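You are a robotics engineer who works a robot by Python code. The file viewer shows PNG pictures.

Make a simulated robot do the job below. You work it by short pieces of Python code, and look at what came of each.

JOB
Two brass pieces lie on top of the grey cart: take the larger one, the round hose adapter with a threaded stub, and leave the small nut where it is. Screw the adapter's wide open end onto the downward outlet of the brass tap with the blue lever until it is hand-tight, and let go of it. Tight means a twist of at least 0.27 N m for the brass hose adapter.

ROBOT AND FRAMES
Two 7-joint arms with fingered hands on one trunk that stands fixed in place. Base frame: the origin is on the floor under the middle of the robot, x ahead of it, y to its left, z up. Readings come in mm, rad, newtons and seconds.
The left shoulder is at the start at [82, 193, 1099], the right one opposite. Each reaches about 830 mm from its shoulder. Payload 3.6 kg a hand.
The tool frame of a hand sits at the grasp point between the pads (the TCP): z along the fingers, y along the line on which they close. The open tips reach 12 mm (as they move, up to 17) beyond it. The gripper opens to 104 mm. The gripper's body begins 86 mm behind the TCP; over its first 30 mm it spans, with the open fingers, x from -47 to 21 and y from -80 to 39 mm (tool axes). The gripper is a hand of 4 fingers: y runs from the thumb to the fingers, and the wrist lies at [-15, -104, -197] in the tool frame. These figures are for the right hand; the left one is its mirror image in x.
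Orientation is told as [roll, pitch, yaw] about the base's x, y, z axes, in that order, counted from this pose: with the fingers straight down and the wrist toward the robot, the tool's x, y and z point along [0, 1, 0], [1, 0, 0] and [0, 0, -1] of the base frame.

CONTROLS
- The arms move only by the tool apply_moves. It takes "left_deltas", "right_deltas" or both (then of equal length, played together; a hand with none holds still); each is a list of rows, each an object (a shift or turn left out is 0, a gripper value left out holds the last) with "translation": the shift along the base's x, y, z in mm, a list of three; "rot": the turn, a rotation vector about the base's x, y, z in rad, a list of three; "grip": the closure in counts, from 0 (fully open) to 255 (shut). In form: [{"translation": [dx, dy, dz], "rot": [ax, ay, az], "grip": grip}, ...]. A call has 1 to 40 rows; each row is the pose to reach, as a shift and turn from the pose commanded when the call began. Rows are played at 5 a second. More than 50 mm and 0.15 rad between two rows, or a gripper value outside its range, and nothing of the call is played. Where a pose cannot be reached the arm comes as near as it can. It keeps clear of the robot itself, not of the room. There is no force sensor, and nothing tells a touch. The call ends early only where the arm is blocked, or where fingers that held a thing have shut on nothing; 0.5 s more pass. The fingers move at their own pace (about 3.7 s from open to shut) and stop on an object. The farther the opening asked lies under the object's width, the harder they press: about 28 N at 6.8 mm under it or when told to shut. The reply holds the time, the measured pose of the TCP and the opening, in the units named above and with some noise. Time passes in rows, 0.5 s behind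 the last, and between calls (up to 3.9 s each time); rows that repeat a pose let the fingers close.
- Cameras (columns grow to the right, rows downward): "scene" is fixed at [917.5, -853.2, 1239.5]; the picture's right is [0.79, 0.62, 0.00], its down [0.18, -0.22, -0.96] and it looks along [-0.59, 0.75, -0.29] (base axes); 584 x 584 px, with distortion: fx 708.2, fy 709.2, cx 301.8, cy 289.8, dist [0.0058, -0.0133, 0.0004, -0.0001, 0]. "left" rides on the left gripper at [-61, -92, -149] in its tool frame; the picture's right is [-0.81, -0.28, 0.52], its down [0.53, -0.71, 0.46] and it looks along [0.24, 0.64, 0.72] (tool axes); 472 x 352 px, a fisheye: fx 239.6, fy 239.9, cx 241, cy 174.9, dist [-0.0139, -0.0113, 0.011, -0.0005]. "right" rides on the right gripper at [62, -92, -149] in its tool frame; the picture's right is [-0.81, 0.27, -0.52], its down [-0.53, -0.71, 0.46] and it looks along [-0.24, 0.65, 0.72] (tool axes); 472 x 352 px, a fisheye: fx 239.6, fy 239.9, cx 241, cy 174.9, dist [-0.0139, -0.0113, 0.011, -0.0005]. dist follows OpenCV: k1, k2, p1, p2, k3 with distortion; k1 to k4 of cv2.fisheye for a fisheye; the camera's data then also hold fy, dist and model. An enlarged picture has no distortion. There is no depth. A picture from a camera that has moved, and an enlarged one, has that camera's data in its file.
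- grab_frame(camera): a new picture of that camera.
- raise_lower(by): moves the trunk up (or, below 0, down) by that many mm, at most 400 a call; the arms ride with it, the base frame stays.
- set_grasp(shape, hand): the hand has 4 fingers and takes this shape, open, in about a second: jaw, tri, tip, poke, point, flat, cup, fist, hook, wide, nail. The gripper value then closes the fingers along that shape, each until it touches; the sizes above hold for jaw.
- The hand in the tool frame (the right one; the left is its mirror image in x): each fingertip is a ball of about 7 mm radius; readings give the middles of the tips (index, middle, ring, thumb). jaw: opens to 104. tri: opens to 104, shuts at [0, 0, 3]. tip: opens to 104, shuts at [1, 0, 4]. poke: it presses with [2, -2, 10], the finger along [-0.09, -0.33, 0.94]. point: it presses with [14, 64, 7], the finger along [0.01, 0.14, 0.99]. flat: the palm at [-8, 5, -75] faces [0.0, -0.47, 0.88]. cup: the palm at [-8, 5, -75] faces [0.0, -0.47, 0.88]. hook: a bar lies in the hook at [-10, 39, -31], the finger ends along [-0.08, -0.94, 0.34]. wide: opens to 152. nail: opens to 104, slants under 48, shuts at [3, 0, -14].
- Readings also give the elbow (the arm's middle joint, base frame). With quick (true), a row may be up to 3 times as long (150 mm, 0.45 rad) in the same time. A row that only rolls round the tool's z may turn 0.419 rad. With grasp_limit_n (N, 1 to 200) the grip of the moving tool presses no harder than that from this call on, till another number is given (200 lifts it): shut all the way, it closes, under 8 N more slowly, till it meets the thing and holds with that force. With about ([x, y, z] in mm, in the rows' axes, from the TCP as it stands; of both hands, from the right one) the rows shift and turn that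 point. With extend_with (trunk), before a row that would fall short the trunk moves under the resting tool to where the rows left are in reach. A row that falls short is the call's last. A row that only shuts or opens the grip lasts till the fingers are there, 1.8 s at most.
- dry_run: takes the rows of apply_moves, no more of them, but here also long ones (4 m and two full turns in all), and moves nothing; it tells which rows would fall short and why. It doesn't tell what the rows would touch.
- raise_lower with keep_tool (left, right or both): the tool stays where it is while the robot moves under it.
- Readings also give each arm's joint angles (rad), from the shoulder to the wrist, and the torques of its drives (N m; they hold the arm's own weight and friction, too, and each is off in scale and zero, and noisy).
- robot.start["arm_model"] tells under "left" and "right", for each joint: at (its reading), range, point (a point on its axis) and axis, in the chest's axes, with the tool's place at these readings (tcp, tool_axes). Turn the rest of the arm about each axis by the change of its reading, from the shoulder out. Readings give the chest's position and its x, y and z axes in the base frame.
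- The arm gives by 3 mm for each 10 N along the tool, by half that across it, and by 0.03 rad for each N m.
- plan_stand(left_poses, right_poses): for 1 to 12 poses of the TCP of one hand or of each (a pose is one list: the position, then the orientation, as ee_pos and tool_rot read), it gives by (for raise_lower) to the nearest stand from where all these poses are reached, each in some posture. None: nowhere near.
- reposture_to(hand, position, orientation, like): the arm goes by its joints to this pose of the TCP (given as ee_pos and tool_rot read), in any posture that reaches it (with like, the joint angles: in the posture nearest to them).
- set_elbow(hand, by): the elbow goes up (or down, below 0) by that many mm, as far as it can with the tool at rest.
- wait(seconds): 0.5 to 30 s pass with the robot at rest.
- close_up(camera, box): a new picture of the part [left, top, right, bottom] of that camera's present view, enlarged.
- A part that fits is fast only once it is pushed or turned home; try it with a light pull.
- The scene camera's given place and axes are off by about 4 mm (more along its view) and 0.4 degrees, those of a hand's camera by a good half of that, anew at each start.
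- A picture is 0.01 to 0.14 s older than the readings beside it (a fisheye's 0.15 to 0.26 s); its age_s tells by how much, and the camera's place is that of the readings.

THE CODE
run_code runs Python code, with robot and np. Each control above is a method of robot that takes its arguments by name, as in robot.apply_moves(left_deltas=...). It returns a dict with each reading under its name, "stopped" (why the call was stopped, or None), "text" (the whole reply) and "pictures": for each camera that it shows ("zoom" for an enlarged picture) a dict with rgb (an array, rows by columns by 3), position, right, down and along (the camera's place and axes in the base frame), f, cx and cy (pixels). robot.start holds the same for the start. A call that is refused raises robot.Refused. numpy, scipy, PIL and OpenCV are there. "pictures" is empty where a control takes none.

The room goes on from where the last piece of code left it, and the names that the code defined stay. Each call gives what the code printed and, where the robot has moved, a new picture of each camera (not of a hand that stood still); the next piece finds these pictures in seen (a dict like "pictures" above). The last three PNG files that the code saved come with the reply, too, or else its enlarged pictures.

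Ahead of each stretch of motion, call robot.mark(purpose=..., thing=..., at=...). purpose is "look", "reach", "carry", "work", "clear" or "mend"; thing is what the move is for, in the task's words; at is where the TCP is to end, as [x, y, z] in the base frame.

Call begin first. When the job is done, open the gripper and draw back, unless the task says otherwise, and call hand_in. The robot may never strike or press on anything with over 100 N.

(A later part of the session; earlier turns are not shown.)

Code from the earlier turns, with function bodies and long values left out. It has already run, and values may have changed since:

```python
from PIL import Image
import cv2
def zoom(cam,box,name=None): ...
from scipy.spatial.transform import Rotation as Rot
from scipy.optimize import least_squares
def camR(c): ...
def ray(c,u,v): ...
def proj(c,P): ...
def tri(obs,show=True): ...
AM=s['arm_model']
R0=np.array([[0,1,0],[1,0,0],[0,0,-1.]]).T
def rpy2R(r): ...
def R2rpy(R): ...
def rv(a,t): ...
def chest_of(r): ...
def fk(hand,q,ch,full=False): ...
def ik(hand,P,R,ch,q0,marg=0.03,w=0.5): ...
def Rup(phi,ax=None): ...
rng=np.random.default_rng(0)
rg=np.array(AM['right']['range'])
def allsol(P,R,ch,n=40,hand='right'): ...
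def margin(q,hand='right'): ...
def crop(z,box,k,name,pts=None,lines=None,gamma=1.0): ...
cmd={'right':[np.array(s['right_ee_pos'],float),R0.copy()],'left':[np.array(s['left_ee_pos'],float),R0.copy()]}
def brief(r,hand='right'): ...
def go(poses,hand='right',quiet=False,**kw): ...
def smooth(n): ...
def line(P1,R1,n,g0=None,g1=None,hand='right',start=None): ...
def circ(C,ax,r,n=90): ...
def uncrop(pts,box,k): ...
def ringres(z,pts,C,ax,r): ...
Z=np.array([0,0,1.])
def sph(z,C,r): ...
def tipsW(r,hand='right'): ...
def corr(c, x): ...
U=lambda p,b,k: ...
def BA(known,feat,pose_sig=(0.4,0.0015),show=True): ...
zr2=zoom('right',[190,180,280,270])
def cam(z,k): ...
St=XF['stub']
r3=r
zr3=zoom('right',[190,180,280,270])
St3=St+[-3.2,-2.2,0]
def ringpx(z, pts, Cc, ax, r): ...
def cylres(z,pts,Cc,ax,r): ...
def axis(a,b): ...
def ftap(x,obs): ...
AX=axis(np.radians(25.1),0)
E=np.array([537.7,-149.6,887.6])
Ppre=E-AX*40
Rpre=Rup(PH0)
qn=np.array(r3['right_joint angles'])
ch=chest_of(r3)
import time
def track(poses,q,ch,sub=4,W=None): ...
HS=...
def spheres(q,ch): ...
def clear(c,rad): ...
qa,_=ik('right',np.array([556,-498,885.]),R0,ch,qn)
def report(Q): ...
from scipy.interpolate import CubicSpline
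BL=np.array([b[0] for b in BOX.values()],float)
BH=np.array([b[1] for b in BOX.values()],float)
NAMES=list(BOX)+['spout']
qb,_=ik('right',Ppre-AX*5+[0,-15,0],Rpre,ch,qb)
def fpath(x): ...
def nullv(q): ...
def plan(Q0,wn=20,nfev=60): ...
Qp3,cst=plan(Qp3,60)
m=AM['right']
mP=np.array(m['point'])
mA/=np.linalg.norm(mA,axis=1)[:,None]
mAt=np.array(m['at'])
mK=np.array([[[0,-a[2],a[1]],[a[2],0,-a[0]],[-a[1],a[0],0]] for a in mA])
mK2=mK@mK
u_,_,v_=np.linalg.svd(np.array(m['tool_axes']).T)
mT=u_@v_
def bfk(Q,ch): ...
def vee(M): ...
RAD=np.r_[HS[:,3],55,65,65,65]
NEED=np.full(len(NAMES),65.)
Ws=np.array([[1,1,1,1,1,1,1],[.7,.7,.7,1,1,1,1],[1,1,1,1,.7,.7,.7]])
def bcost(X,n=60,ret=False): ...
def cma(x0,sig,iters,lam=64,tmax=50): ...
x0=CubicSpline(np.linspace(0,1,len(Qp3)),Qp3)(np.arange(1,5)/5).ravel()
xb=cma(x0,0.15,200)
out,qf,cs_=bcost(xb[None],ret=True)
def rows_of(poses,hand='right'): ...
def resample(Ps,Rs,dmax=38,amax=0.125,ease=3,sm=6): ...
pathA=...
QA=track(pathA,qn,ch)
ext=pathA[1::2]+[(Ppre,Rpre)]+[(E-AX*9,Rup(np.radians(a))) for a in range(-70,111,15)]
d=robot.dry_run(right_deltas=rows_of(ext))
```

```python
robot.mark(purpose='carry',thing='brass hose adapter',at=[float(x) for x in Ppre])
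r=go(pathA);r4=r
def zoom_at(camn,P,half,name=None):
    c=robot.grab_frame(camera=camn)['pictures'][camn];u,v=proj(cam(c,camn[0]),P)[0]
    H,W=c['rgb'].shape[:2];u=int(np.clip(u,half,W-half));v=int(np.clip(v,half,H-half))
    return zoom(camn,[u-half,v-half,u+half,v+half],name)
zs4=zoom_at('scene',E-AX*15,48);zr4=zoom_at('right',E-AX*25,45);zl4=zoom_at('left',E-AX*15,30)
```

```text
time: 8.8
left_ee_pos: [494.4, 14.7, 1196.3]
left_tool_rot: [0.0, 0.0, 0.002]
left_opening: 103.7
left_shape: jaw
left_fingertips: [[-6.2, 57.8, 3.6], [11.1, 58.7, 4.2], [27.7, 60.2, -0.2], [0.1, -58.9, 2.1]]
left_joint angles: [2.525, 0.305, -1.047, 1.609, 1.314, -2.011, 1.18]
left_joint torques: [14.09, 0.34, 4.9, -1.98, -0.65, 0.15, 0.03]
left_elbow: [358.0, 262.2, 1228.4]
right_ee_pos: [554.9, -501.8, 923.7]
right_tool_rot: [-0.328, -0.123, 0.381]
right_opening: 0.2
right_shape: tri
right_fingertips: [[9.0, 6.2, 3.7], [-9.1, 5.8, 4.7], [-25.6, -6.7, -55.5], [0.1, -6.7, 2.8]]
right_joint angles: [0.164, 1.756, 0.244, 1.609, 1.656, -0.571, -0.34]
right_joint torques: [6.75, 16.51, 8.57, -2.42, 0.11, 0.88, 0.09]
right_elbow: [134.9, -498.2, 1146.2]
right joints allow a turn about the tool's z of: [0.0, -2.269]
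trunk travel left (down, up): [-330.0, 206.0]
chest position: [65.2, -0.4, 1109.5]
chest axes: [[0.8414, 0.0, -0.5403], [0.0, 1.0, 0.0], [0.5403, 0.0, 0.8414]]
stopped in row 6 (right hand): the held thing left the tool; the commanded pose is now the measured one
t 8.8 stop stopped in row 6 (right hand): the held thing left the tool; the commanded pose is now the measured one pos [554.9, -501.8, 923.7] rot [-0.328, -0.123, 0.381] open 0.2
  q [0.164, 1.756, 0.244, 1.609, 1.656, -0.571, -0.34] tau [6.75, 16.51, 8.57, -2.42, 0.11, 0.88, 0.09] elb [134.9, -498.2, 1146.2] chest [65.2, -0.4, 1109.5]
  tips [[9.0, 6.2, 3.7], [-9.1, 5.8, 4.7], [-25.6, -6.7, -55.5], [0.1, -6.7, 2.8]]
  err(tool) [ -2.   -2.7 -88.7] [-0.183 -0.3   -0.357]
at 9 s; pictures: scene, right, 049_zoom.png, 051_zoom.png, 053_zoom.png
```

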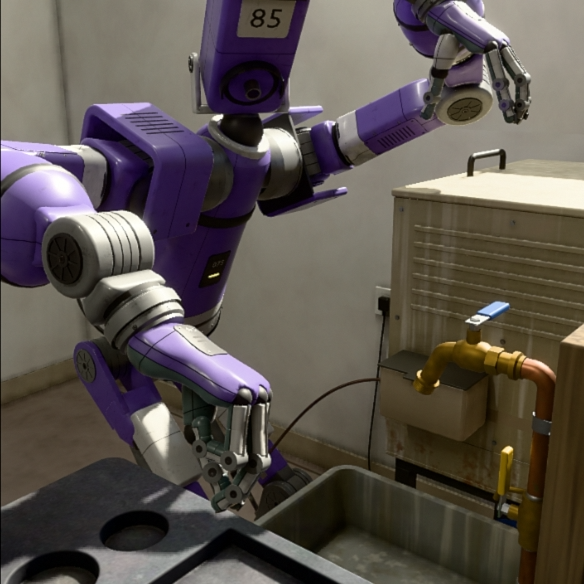

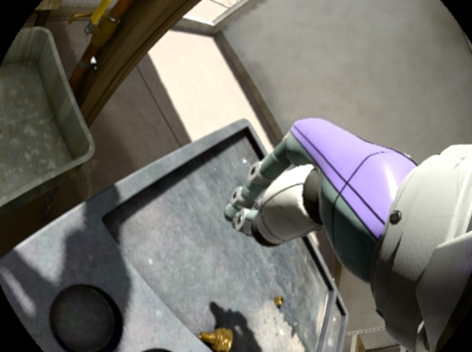

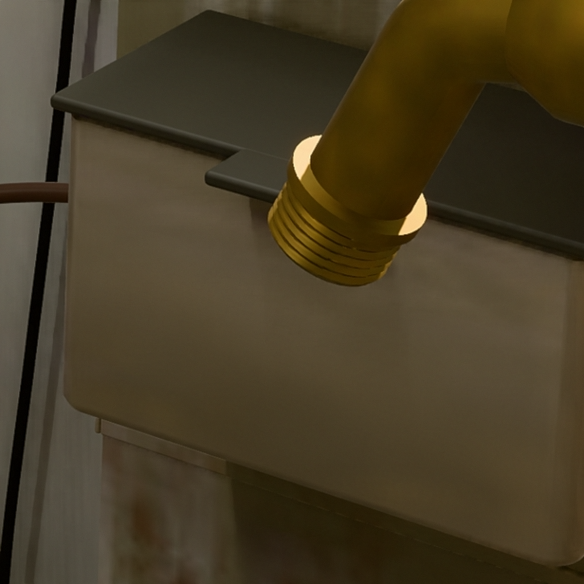

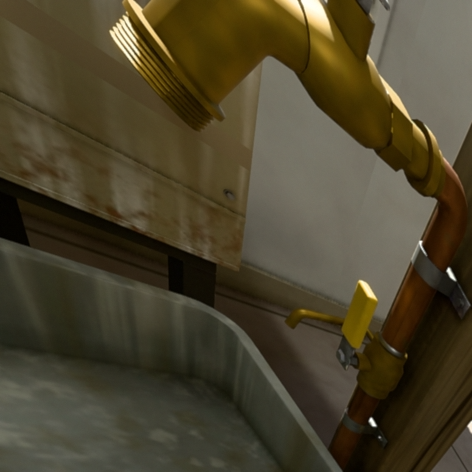

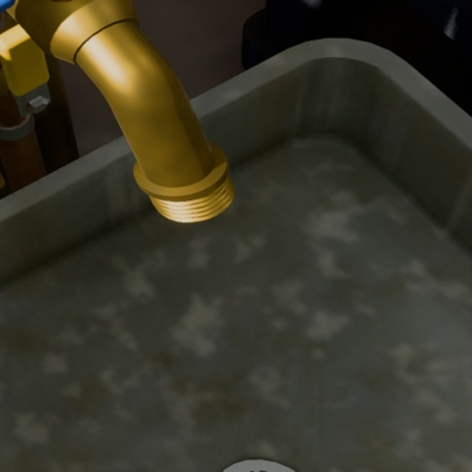

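```python
cmd['right']=[np.array(r4['right_ee_pos']),rpy2R(r4['right_tool_rot'])]
zr4=zoom('right',[175,273,254,352]);zr4b=zoom('right',[150,192,310,352]);zr4n=zoom('right',[240,262,319,341])
for uv in [(222,338),(279,301)]:
    p,d=ray(cam(seen['right'],'r'),*uv);print(p+d*(835-p[2])/d[2])
```

```text
[ 522.332 -623.818  835.   ]
[ 641.862 -693.927  835.   ]
at 10 s; pictures: 055_zoom.png, 056_zoom.png, 057_zoom.png
```

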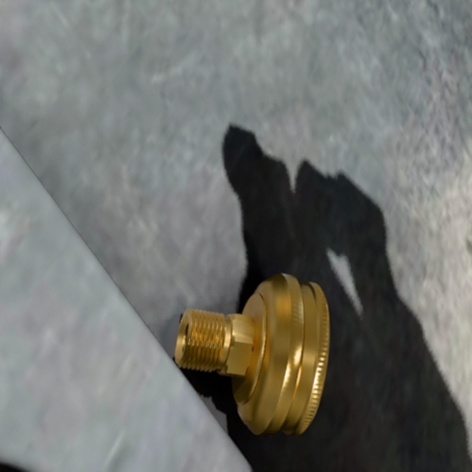

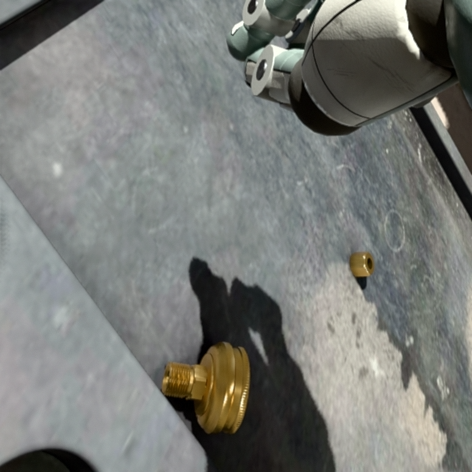

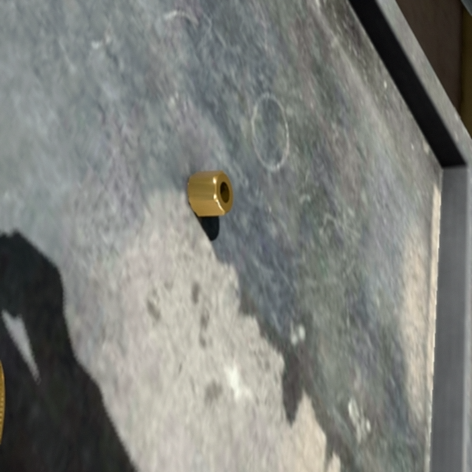

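```python
zr4c=zoom('right',[175,273,254,352])
print(np.abs(zr4c['rgb'].astype(int)-zr4['rgb']).mean())
try:
    zr4d=zoom('right',[190,300,242,352]);print({a:b for a,b in zr4d.items() if a!='rgb'})
except Exception as e: print(e)
crop(zr4c,[160,255,350,450],5,'a.png',gamma=0.7);
crop(zr4d,[0,0,472,472],2,'b.png',gamma=0.7);
Image.fromarray(robot.grab_frame(camera='right')['pictures']['right']['rgb']).resize((944,704),Image.BICUBIC).save('c.png')
```

```text
1.8485289188930385
{'position': array([ 417.8, -440.9, 1033.2]), 'right': array([ 0.39 , -0.496,  0.776]), 'down': array([-0.388, -0.853, -0.35 ]), 'along': array([ 0.835, -0.165, -0.525]), 'f': 1291.9, 'cx': 408.2, 'cy': -746.4, 'age_s': 0.254}
at 10 s; pictures: a.png, b.png, c.png
```

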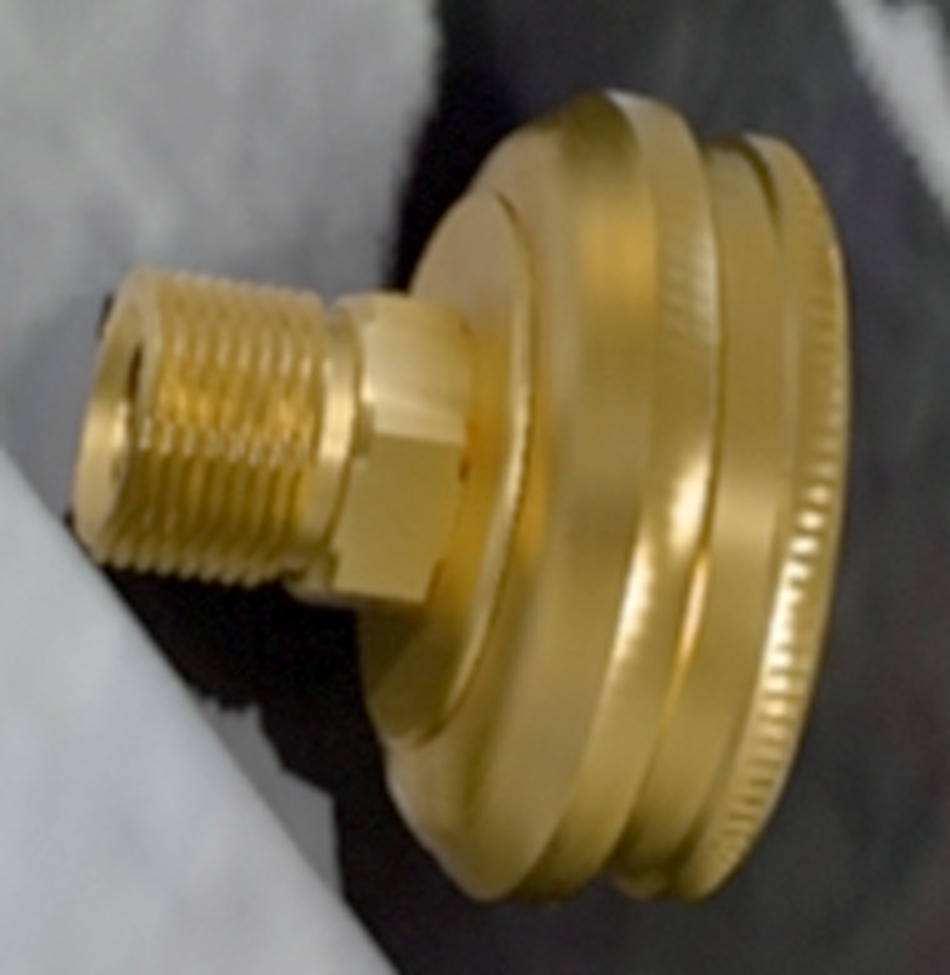

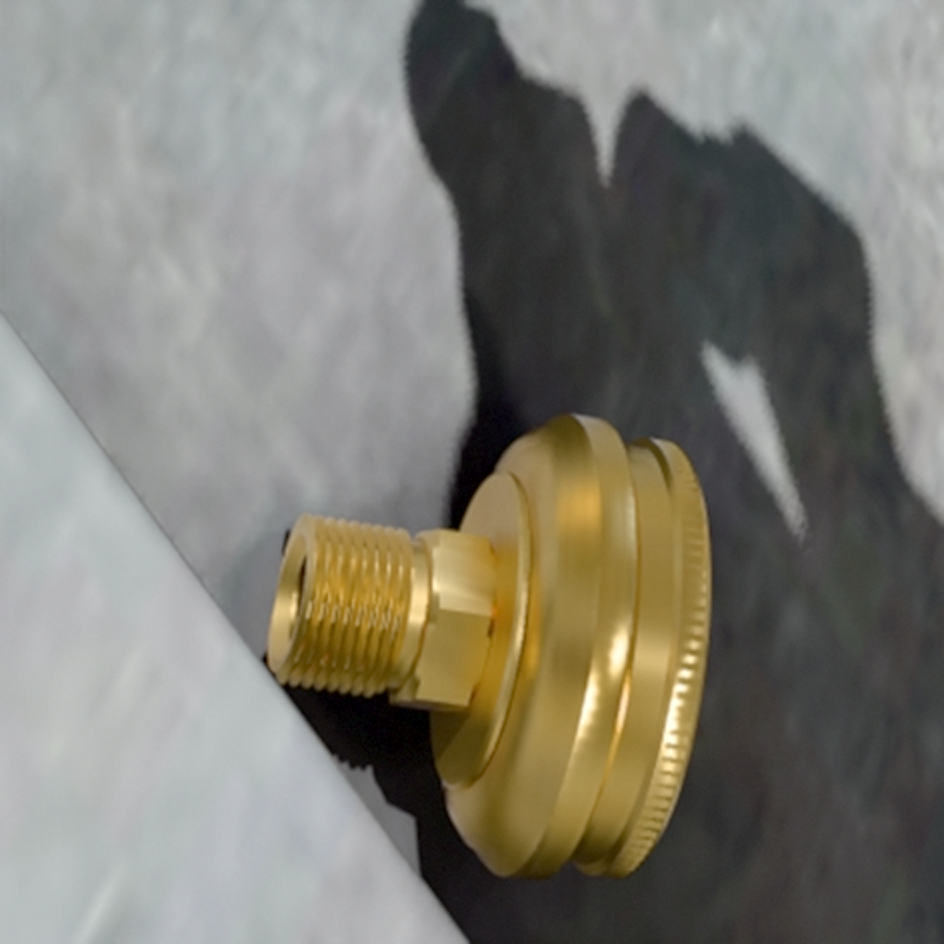

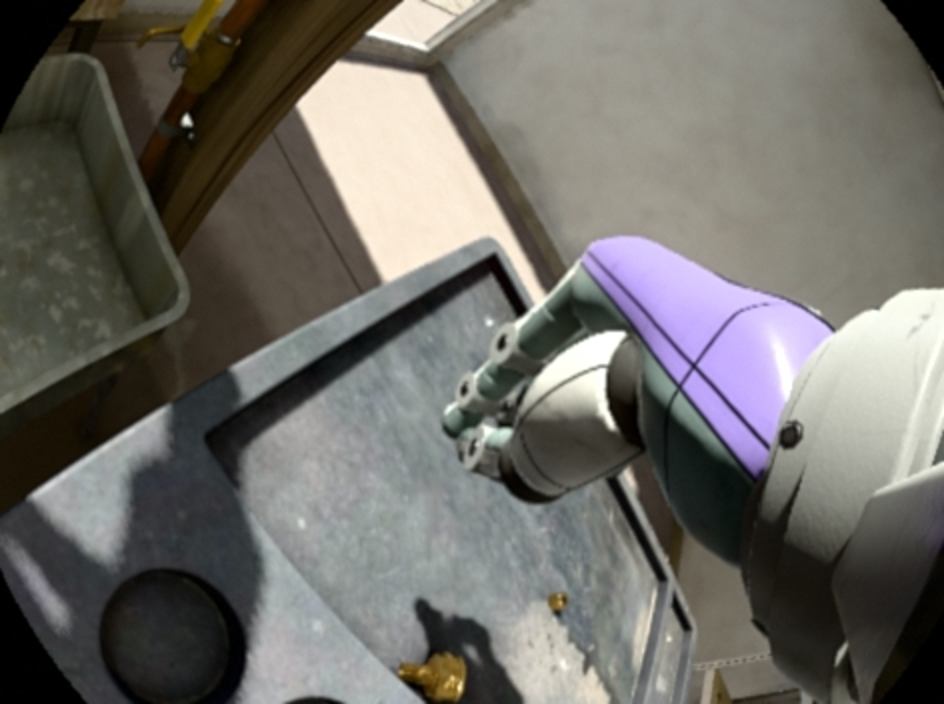

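```python
def virt(z,k,P,mm=50,n=1000,up=None):
    c=cam(z,k);a=P-c['position'];D=np.linalg.norm(a);a/=D
    d=c['down'] if up is None else -np.array(up,float);d=d-a*(d@a);d/=np.linalg.norm(d);rr=np.cross(d,a)
    v={'position':c['position'],'right':rr,'down':d,'along':a,'f':n*D/mm,'cx':n/2-.5,'cy':n/2-.5}
    Kv=np.array([[v['f'],0,v['cx']],[0,v['f'],v['cy']],[0,0,1]]);Kc=np.array([[c['f'],0,c['cx']],[0,c['f'],c['cy']],[0,0,1]])
    H=Kc@camR(c).T@camR(v)@np.linalg.inv(Kv)
    v['rgb']=cv2.warpPerspective(np.ascontiguousarray(z['rgb']),H,(n,n),flags=cv2.INTER_CUBIC|cv2.WARP_INVERSE_MAP);return v
def show(v,name,lines=None,gamma=0.7,pts=None): n=len(v['rgb']);crop(v,[0,0,n,n],1,name,lines=lines,gamma=gamma,pts=pts)
p,d=ray(cam(zr4d,'r'),250,322);Pa=p+d*(836-p[2])/d[2];print(Pa)
v4=virt(zr4d,'r',Pa,50,1000);show(v4,'a.png')
v2=virt(zr2,'r',St-[0,0,18],50,1000,up=[0,0,1]);show(v2,'b.png')
```

```text
[ 515.978 -616.465  836.   ]
at 10 s; pictures: a.png, b.png
```

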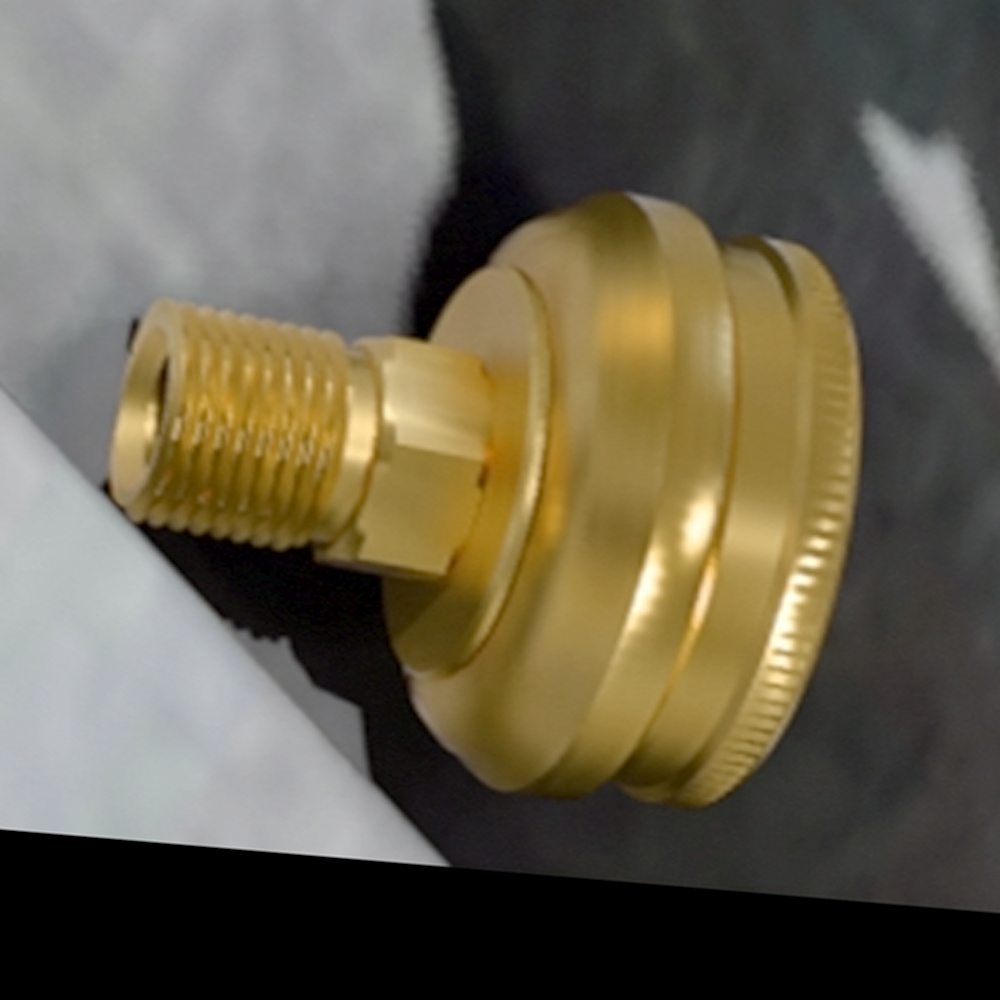

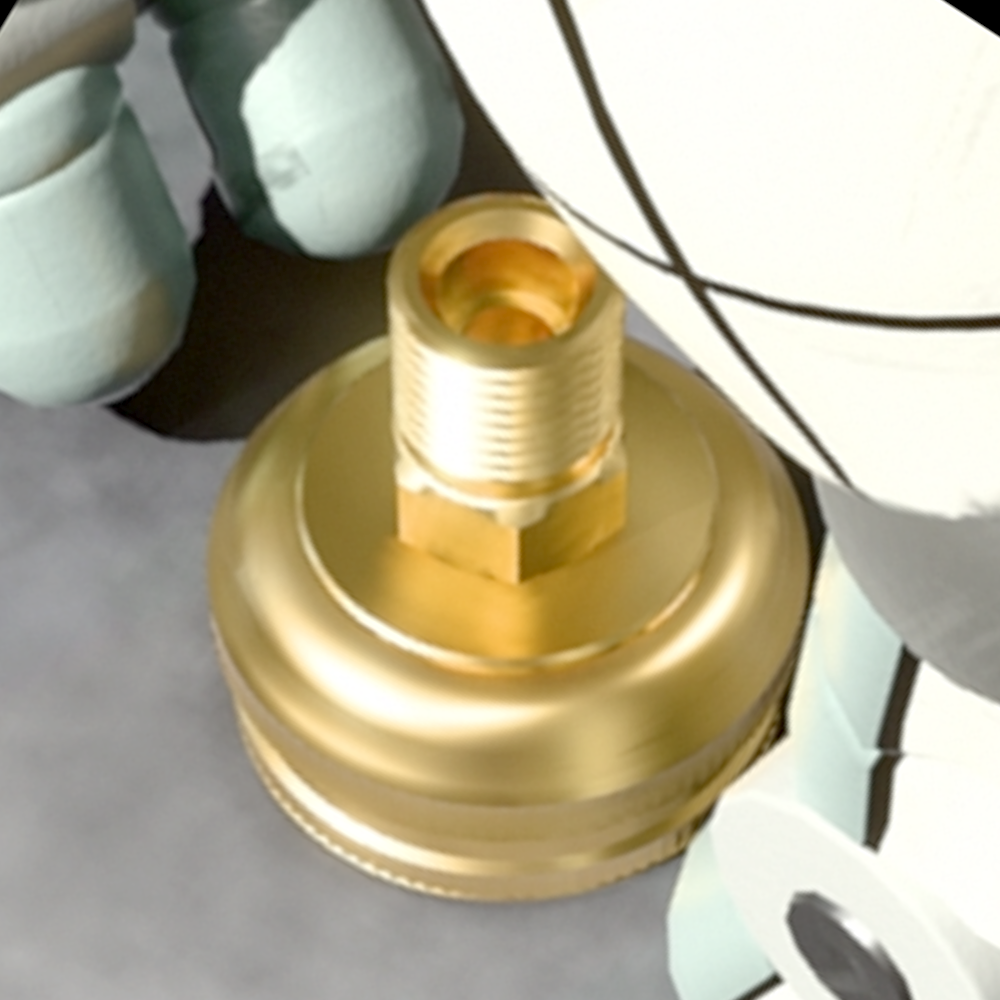

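```python
ob4={'top':[(160,302),(135,345),(117,410),(111,470),(122,508),(150,480),(172,410),(178,340)],
 'disc':[(490,267),(455,295),(430,340),(385,620),(410,668),(455,660),(495,590),(525,490),(537,390),(528,305)],
 'b2':[(622,194),(655,225),(672,310),(668,410),(645,540),(610,660),(565,755),(520,790)],
 'b1':[(690,208),(722,265),(735,370),(727,490),(700,600),(660,710),(615,778),(575,798)],
 'mouth':[(810,250),(845,300),(861,390),(856,500),(832,620),(790,720),(740,788),(700,808)]}
ob2={'top':[(505,194),(450,205),(405,240),(390,285),(410,335),(460,360),(520,365),(580,348),(617,305)],
 'disc':[(345,385),(305,450),(298,510),(325,580),(390,635),(470,662),(560,660),(650,625),(705,550),(718,490),(690,410)],
 'b2':[(210,570),(222,650),(280,730),(380,787),(510,810),(640,787),(740,730),(800,640),(812,560)],
 'mouth':[(240,725),(280,795),(350,855),(440,893),(530,900),(620,882),(685,850)]}
PN=['top','disc','b2','b1','mouth']
def sdir(az,el): return np.array([np.cos(el)*np.cos(az),np.cos(el)*np.sin(az),np.sin(el)])
def adres(v,ob,M,a,prof): return np.concatenate([ringpx(v,np.array(ob[n],float),M-a*prof[n][0],a,prof[n][1]) for n in ob])
def mkprof(x): return dict(zip(PN,zip(np.r_[x[:4],0.3],x[4:9])))
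def f(x):
    prof=mkprof(x)
    return np.r_[adres(v2,ob2,np.r_[x[9:11],824.0],-Z,prof),adres(v4,ob4,x[11:14],sdir(*x[14:16]),prof)]
a0=v4['right']*0.95+v4['down']*0.17+v4['along']*0.25;a0/=np.linalg.norm(a0);print(a0)
so=least_squares(f,np.r_[31.5,15,9,6,5.3,10.5,15,15,14.5,St[:2],Pa+a0*13,np.arctan2(a0[1],a0[0]),np.arcsin(a0[2])],x_scale='jac')
prof=mkprof(so.x);print({k:np.round(v,2) for k,v in prof.items()},so.fun.std());M4=so.x[11:14];a4=sdir(*so.x[14:16])
print(so.x[9:11],'mouth',M4,'axis',a4,np.degrees(so.x[14:16]),'stub end',M4-a4*prof['top'][0])
for n in PN: print(n,'lowest',circ(M4-a4*prof[n][0],a4,prof[n][1])[:,2].min().round(1),'xmin',circ(M4-a4*prof[n][0],a4,prof[n][1])[:,0].min().round(1))
def adlines(v,M,a): return [proj(v,circ(M-a*h,a,rr)) for h,rr in prof.values()]
show(v4,'a.png',adlines(v4,M4,a4))
for uv in [(0,390),(445,865)]:
    p,d=ray(v4,*uv);print('wall edge',p+d*(839.3-p[2])/d[2])
```

```text
[ 0.421 -0.745  0.517]
{'top': array([32.03,  5.3 ]), 'disc': array([15.72, 10.43]), 'b2': array([10.66, 15.35]), 'b1': array([ 7.27, 15.12]), 'mouth': array([ 0.3 , 14.26])} 0.1139923976525804
[ 558.312 -500.059] mouth [ 521.812 -625.14   843.479] axis [ 0.425 -0.781  0.458] [-61.433  27.258] stub end [ 508.198 -600.136  828.81 ]
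top lowest 824.1 xmin 503.4
disc lowest 827.0 xmin 505.7
b2 lowest 824.9 xmin 503.4
b1 lowest 826.7 xmin 505.0
mouth lowest 830.7 xmin 508.8
wall edge [ 498.778 -584.483  839.3  ]
wall edge [ 498.813 -623.116  839.3  ]
at 10 s; pictures: a.png
```

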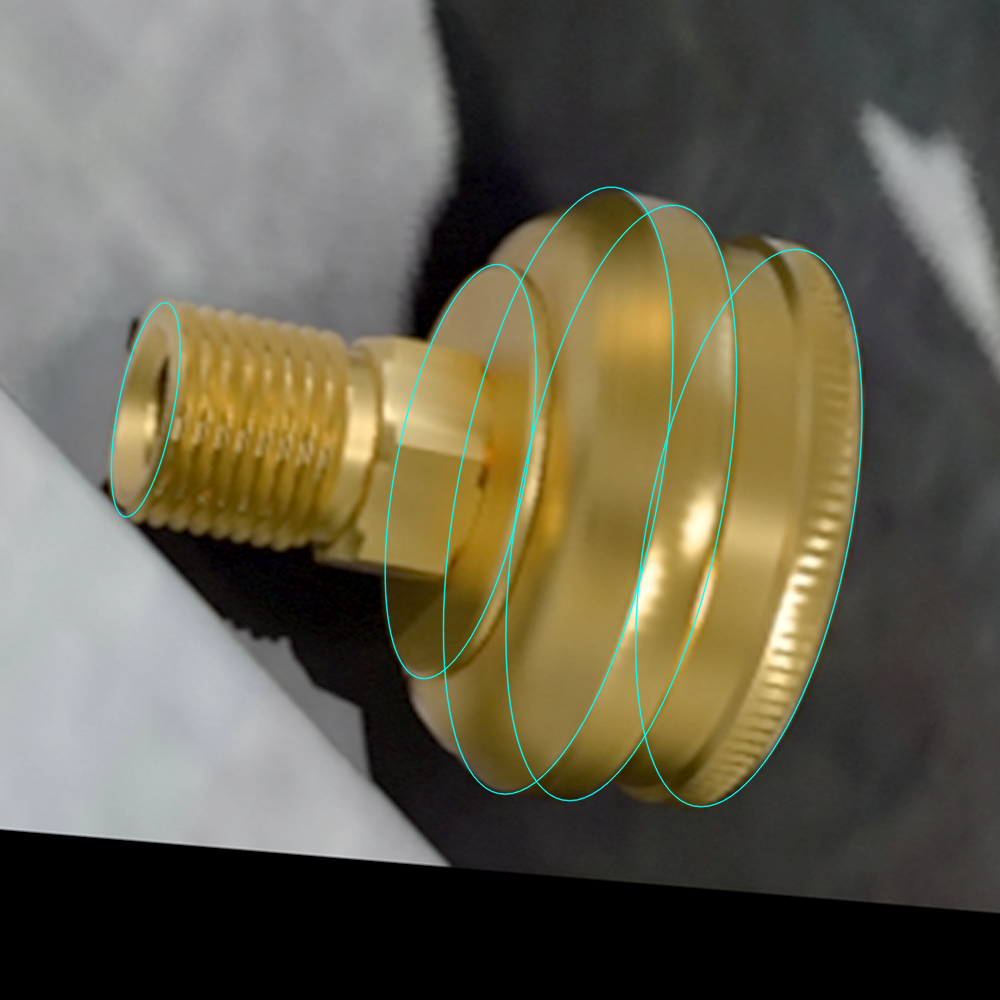

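```python
v3=virt(zr3,'r',St3-[0,0,18],50,1000,up=[0,0,1]);show(v3,'a.png')
zs4h=zoom('scene',[165,400,285,520]);crop(zs4h,[0,0,584,584],2,'b.png',gamma=0.6,lines=[sph(cam(zs4h,'s'),t,7) for t in tipsW(r4)])
zr4h=zoom('right',[205,165,295,255]);crop(zr4h,[0,0,472,472],2,'c.png',gamma=0.8,lines=[sph(cam(zr4h,'r'),t,7) for t in tipsW(r4)]);
```

```text
at 10 s; pictures: a.png, b.png, c.png
```

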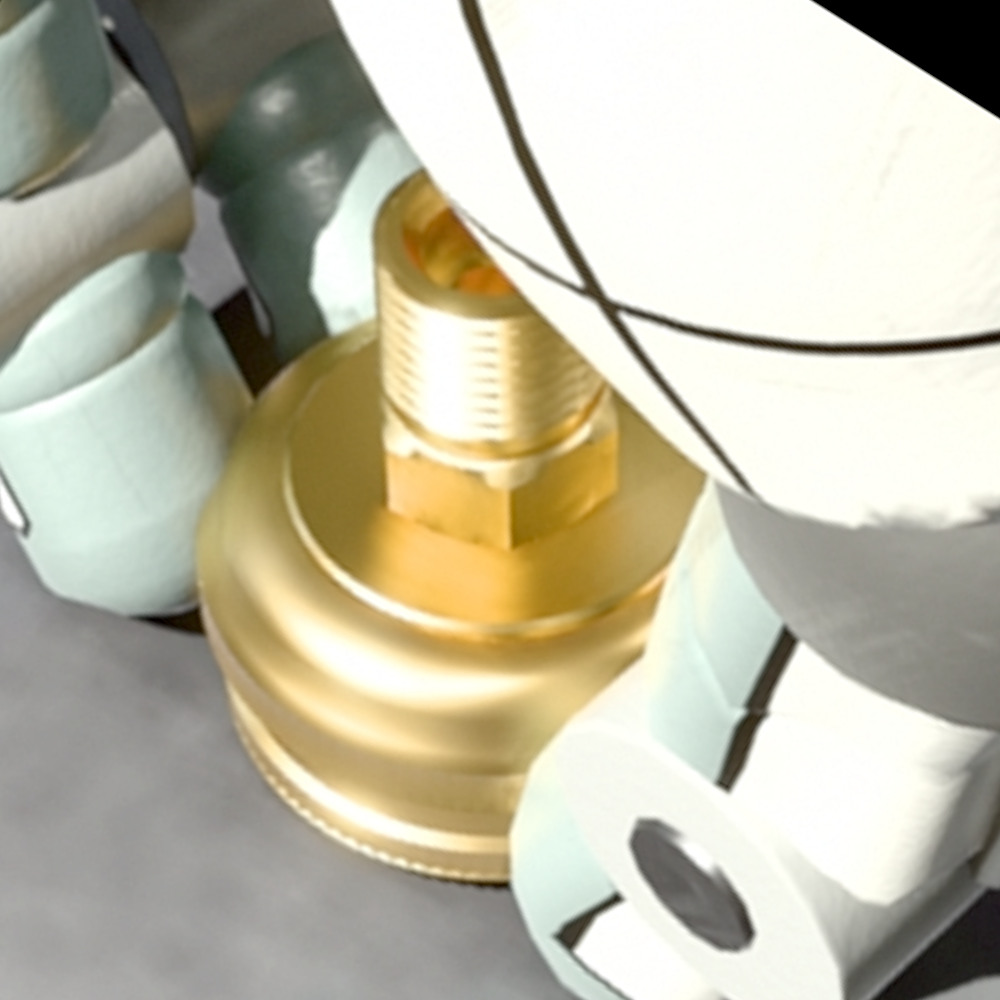

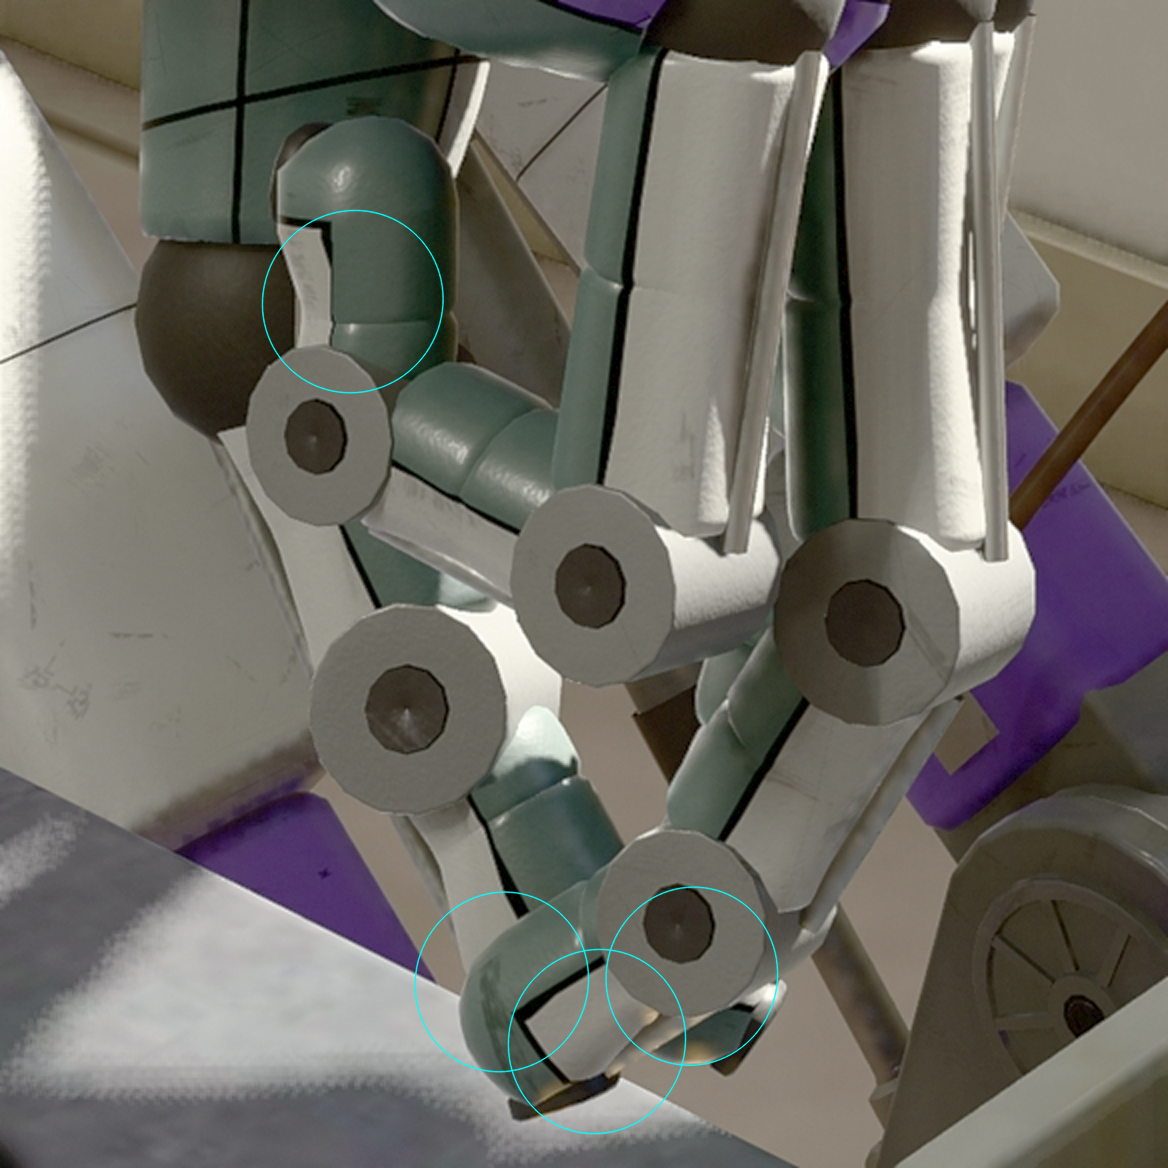

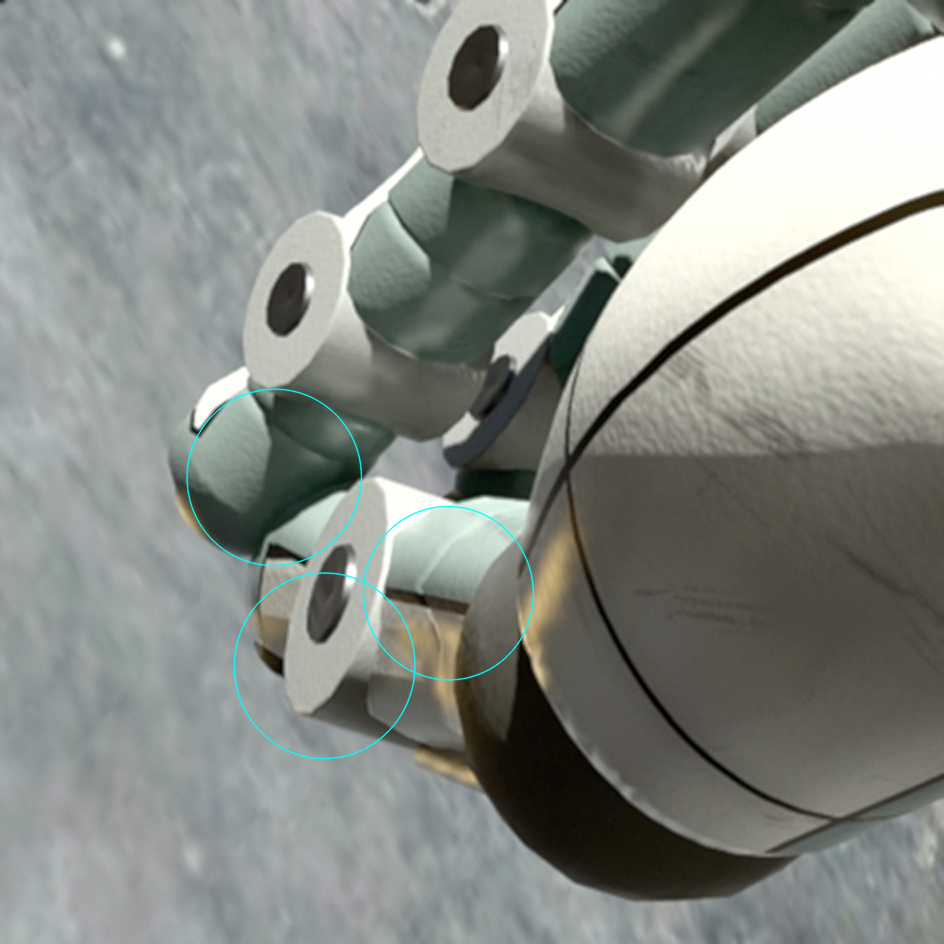

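```python
ob3={'top':[(420,173),(388,203),(375,245),(395,290),(440,313),(500,320)],
 'disc':[(345,355),(300,405),(284,470),(305,535),(370,598),(460,630),(550,628),(650,590)],
 'b2':[(198,550),(215,640),(270,715),(370,772),(490,795)],
 'mouth':[(232,710),(270,780),(340,838),(430,875),(505,884)]}
def fitad(views,M0,a0,wprior=0.02,quiet=False):
    u=np.cross(a0,[0.1,1,0.2]);u/=np.linalg.norm(u);w=np.cross(a0,u)
    def ax(x): a=a0+u*x[3]+w*x[4];return a/np.linalg.norm(a)
    so=least_squares(lambda x:np.r_[np.concatenate([adres(v,ob,x[:3],ax(x),prof) for v,ob in views]),wprior*(x[:3]-M0)],np.r_[M0,0,0],x_scale='jac')
    if not quiet: print('M',so.x[:3],'a',ax(so.x),'rms',so.fun.std().round(3),'sd',np.sqrt(np.diag(np.linalg.inv(so.jac.T@so.jac)))*so.fun.std())
    return so.x[:3],ax(so.x)
M2,a2=fitad([(v2,ob2)],np.array([559,-500,824.]),-Z)
M3,a3=fitad([(v3,ob3)],np.array([557,-502,824.]),-Z)
Ptrue=zr3['position']-R0@[63,-92,-149];print(Ptrue, zr2['position']-R0@[63,-92,-149])
for t in np.array(r3['right_fingertips'])@R0.T+Ptrue:
    d=t-M3;h=-d@a3;print(t,'h',h.round(1),'radial',np.linalg.norm(d+h*a3).round(1))
```

```text
M [ 558.16  -500.108  824.28 ] a [-0.    -0.009 -1.   ] rms 0.107 sd [0.149 0.105 0.312 0.004 0.003]
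M [ 553.213 -500.913  829.19 ] a [-0.018 -0.013 -1.   ] rms 0.185 sd [0.569 0.29  1.026 0.009 0.007]
[ 556.6 -499.7  835.9] [ 558.3 -499.6  838.4]
[ 571.9 -491.   831.3] h 2.6 radial 21.1
[ 574.3 -508.9  832.6] h 3.7 radial 22.5
[ 549.6 -524.6  895.2] h 65.6 radial 25.0
[ 537.6 -498.2  833.8] h 4.4 radial 15.9
at 10 s; pictures: none, as the robot has not moved
```

```python
C5=M4-a4*5
robot.mark(purpose='mend',thing='brass hose adapter',at=[float(x) for x in C5])
r=robot.set_grasp(shape='tip',hand='right');brief(r);r5=r
zs5=zoom('scene',[140,380,300,540]);crop(zs5,[0,0,584,584],2,'b.png',gamma=0.6,lines=[sph(cam(zs5,'s'),t,7) for t in tipsW(r5)])
zr5=zoom('right',[160,125,350,315]);crop(zr5,[0,0,472,472],2,'c.png',gamma=0.8,lines=[sph(cam(zr5,'r'),t,7) for t in tipsW(r5)]);
zr5a=zoom('right',[190,300,242,352]);v5=virt(zr5a,'r',Pa,50,1000);show(v5,'a.png',adlines(v5,M4,a4))
```

```text
t 11.0 stop None pos [554.9, -501.7, 923.7] rot [-0.324, -0.124, 0.379] open 93.0
  q [0.161, 1.756, 0.246, 1.607, 1.66, -0.571, -0.339] tau [7.15, 15.79, 8.37, -1.89, 0.01, 0.85, 0.06] elb [133.6, -498.5, 1147.9] chest [65.1, -0.4, 1109.6]
  tips [[2.8, 54.9, 4.2], [-9.9, -3.9, -42.5], [-25.6, -6.7, -55.5], [-0.4, -57.6, 2.5]]
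  err(tool) [ 0.089  0.037 -0.026] [-0.     0.004  0.002]
at 12 s; pictures: scene, right, b.png, c.png, a.png
```

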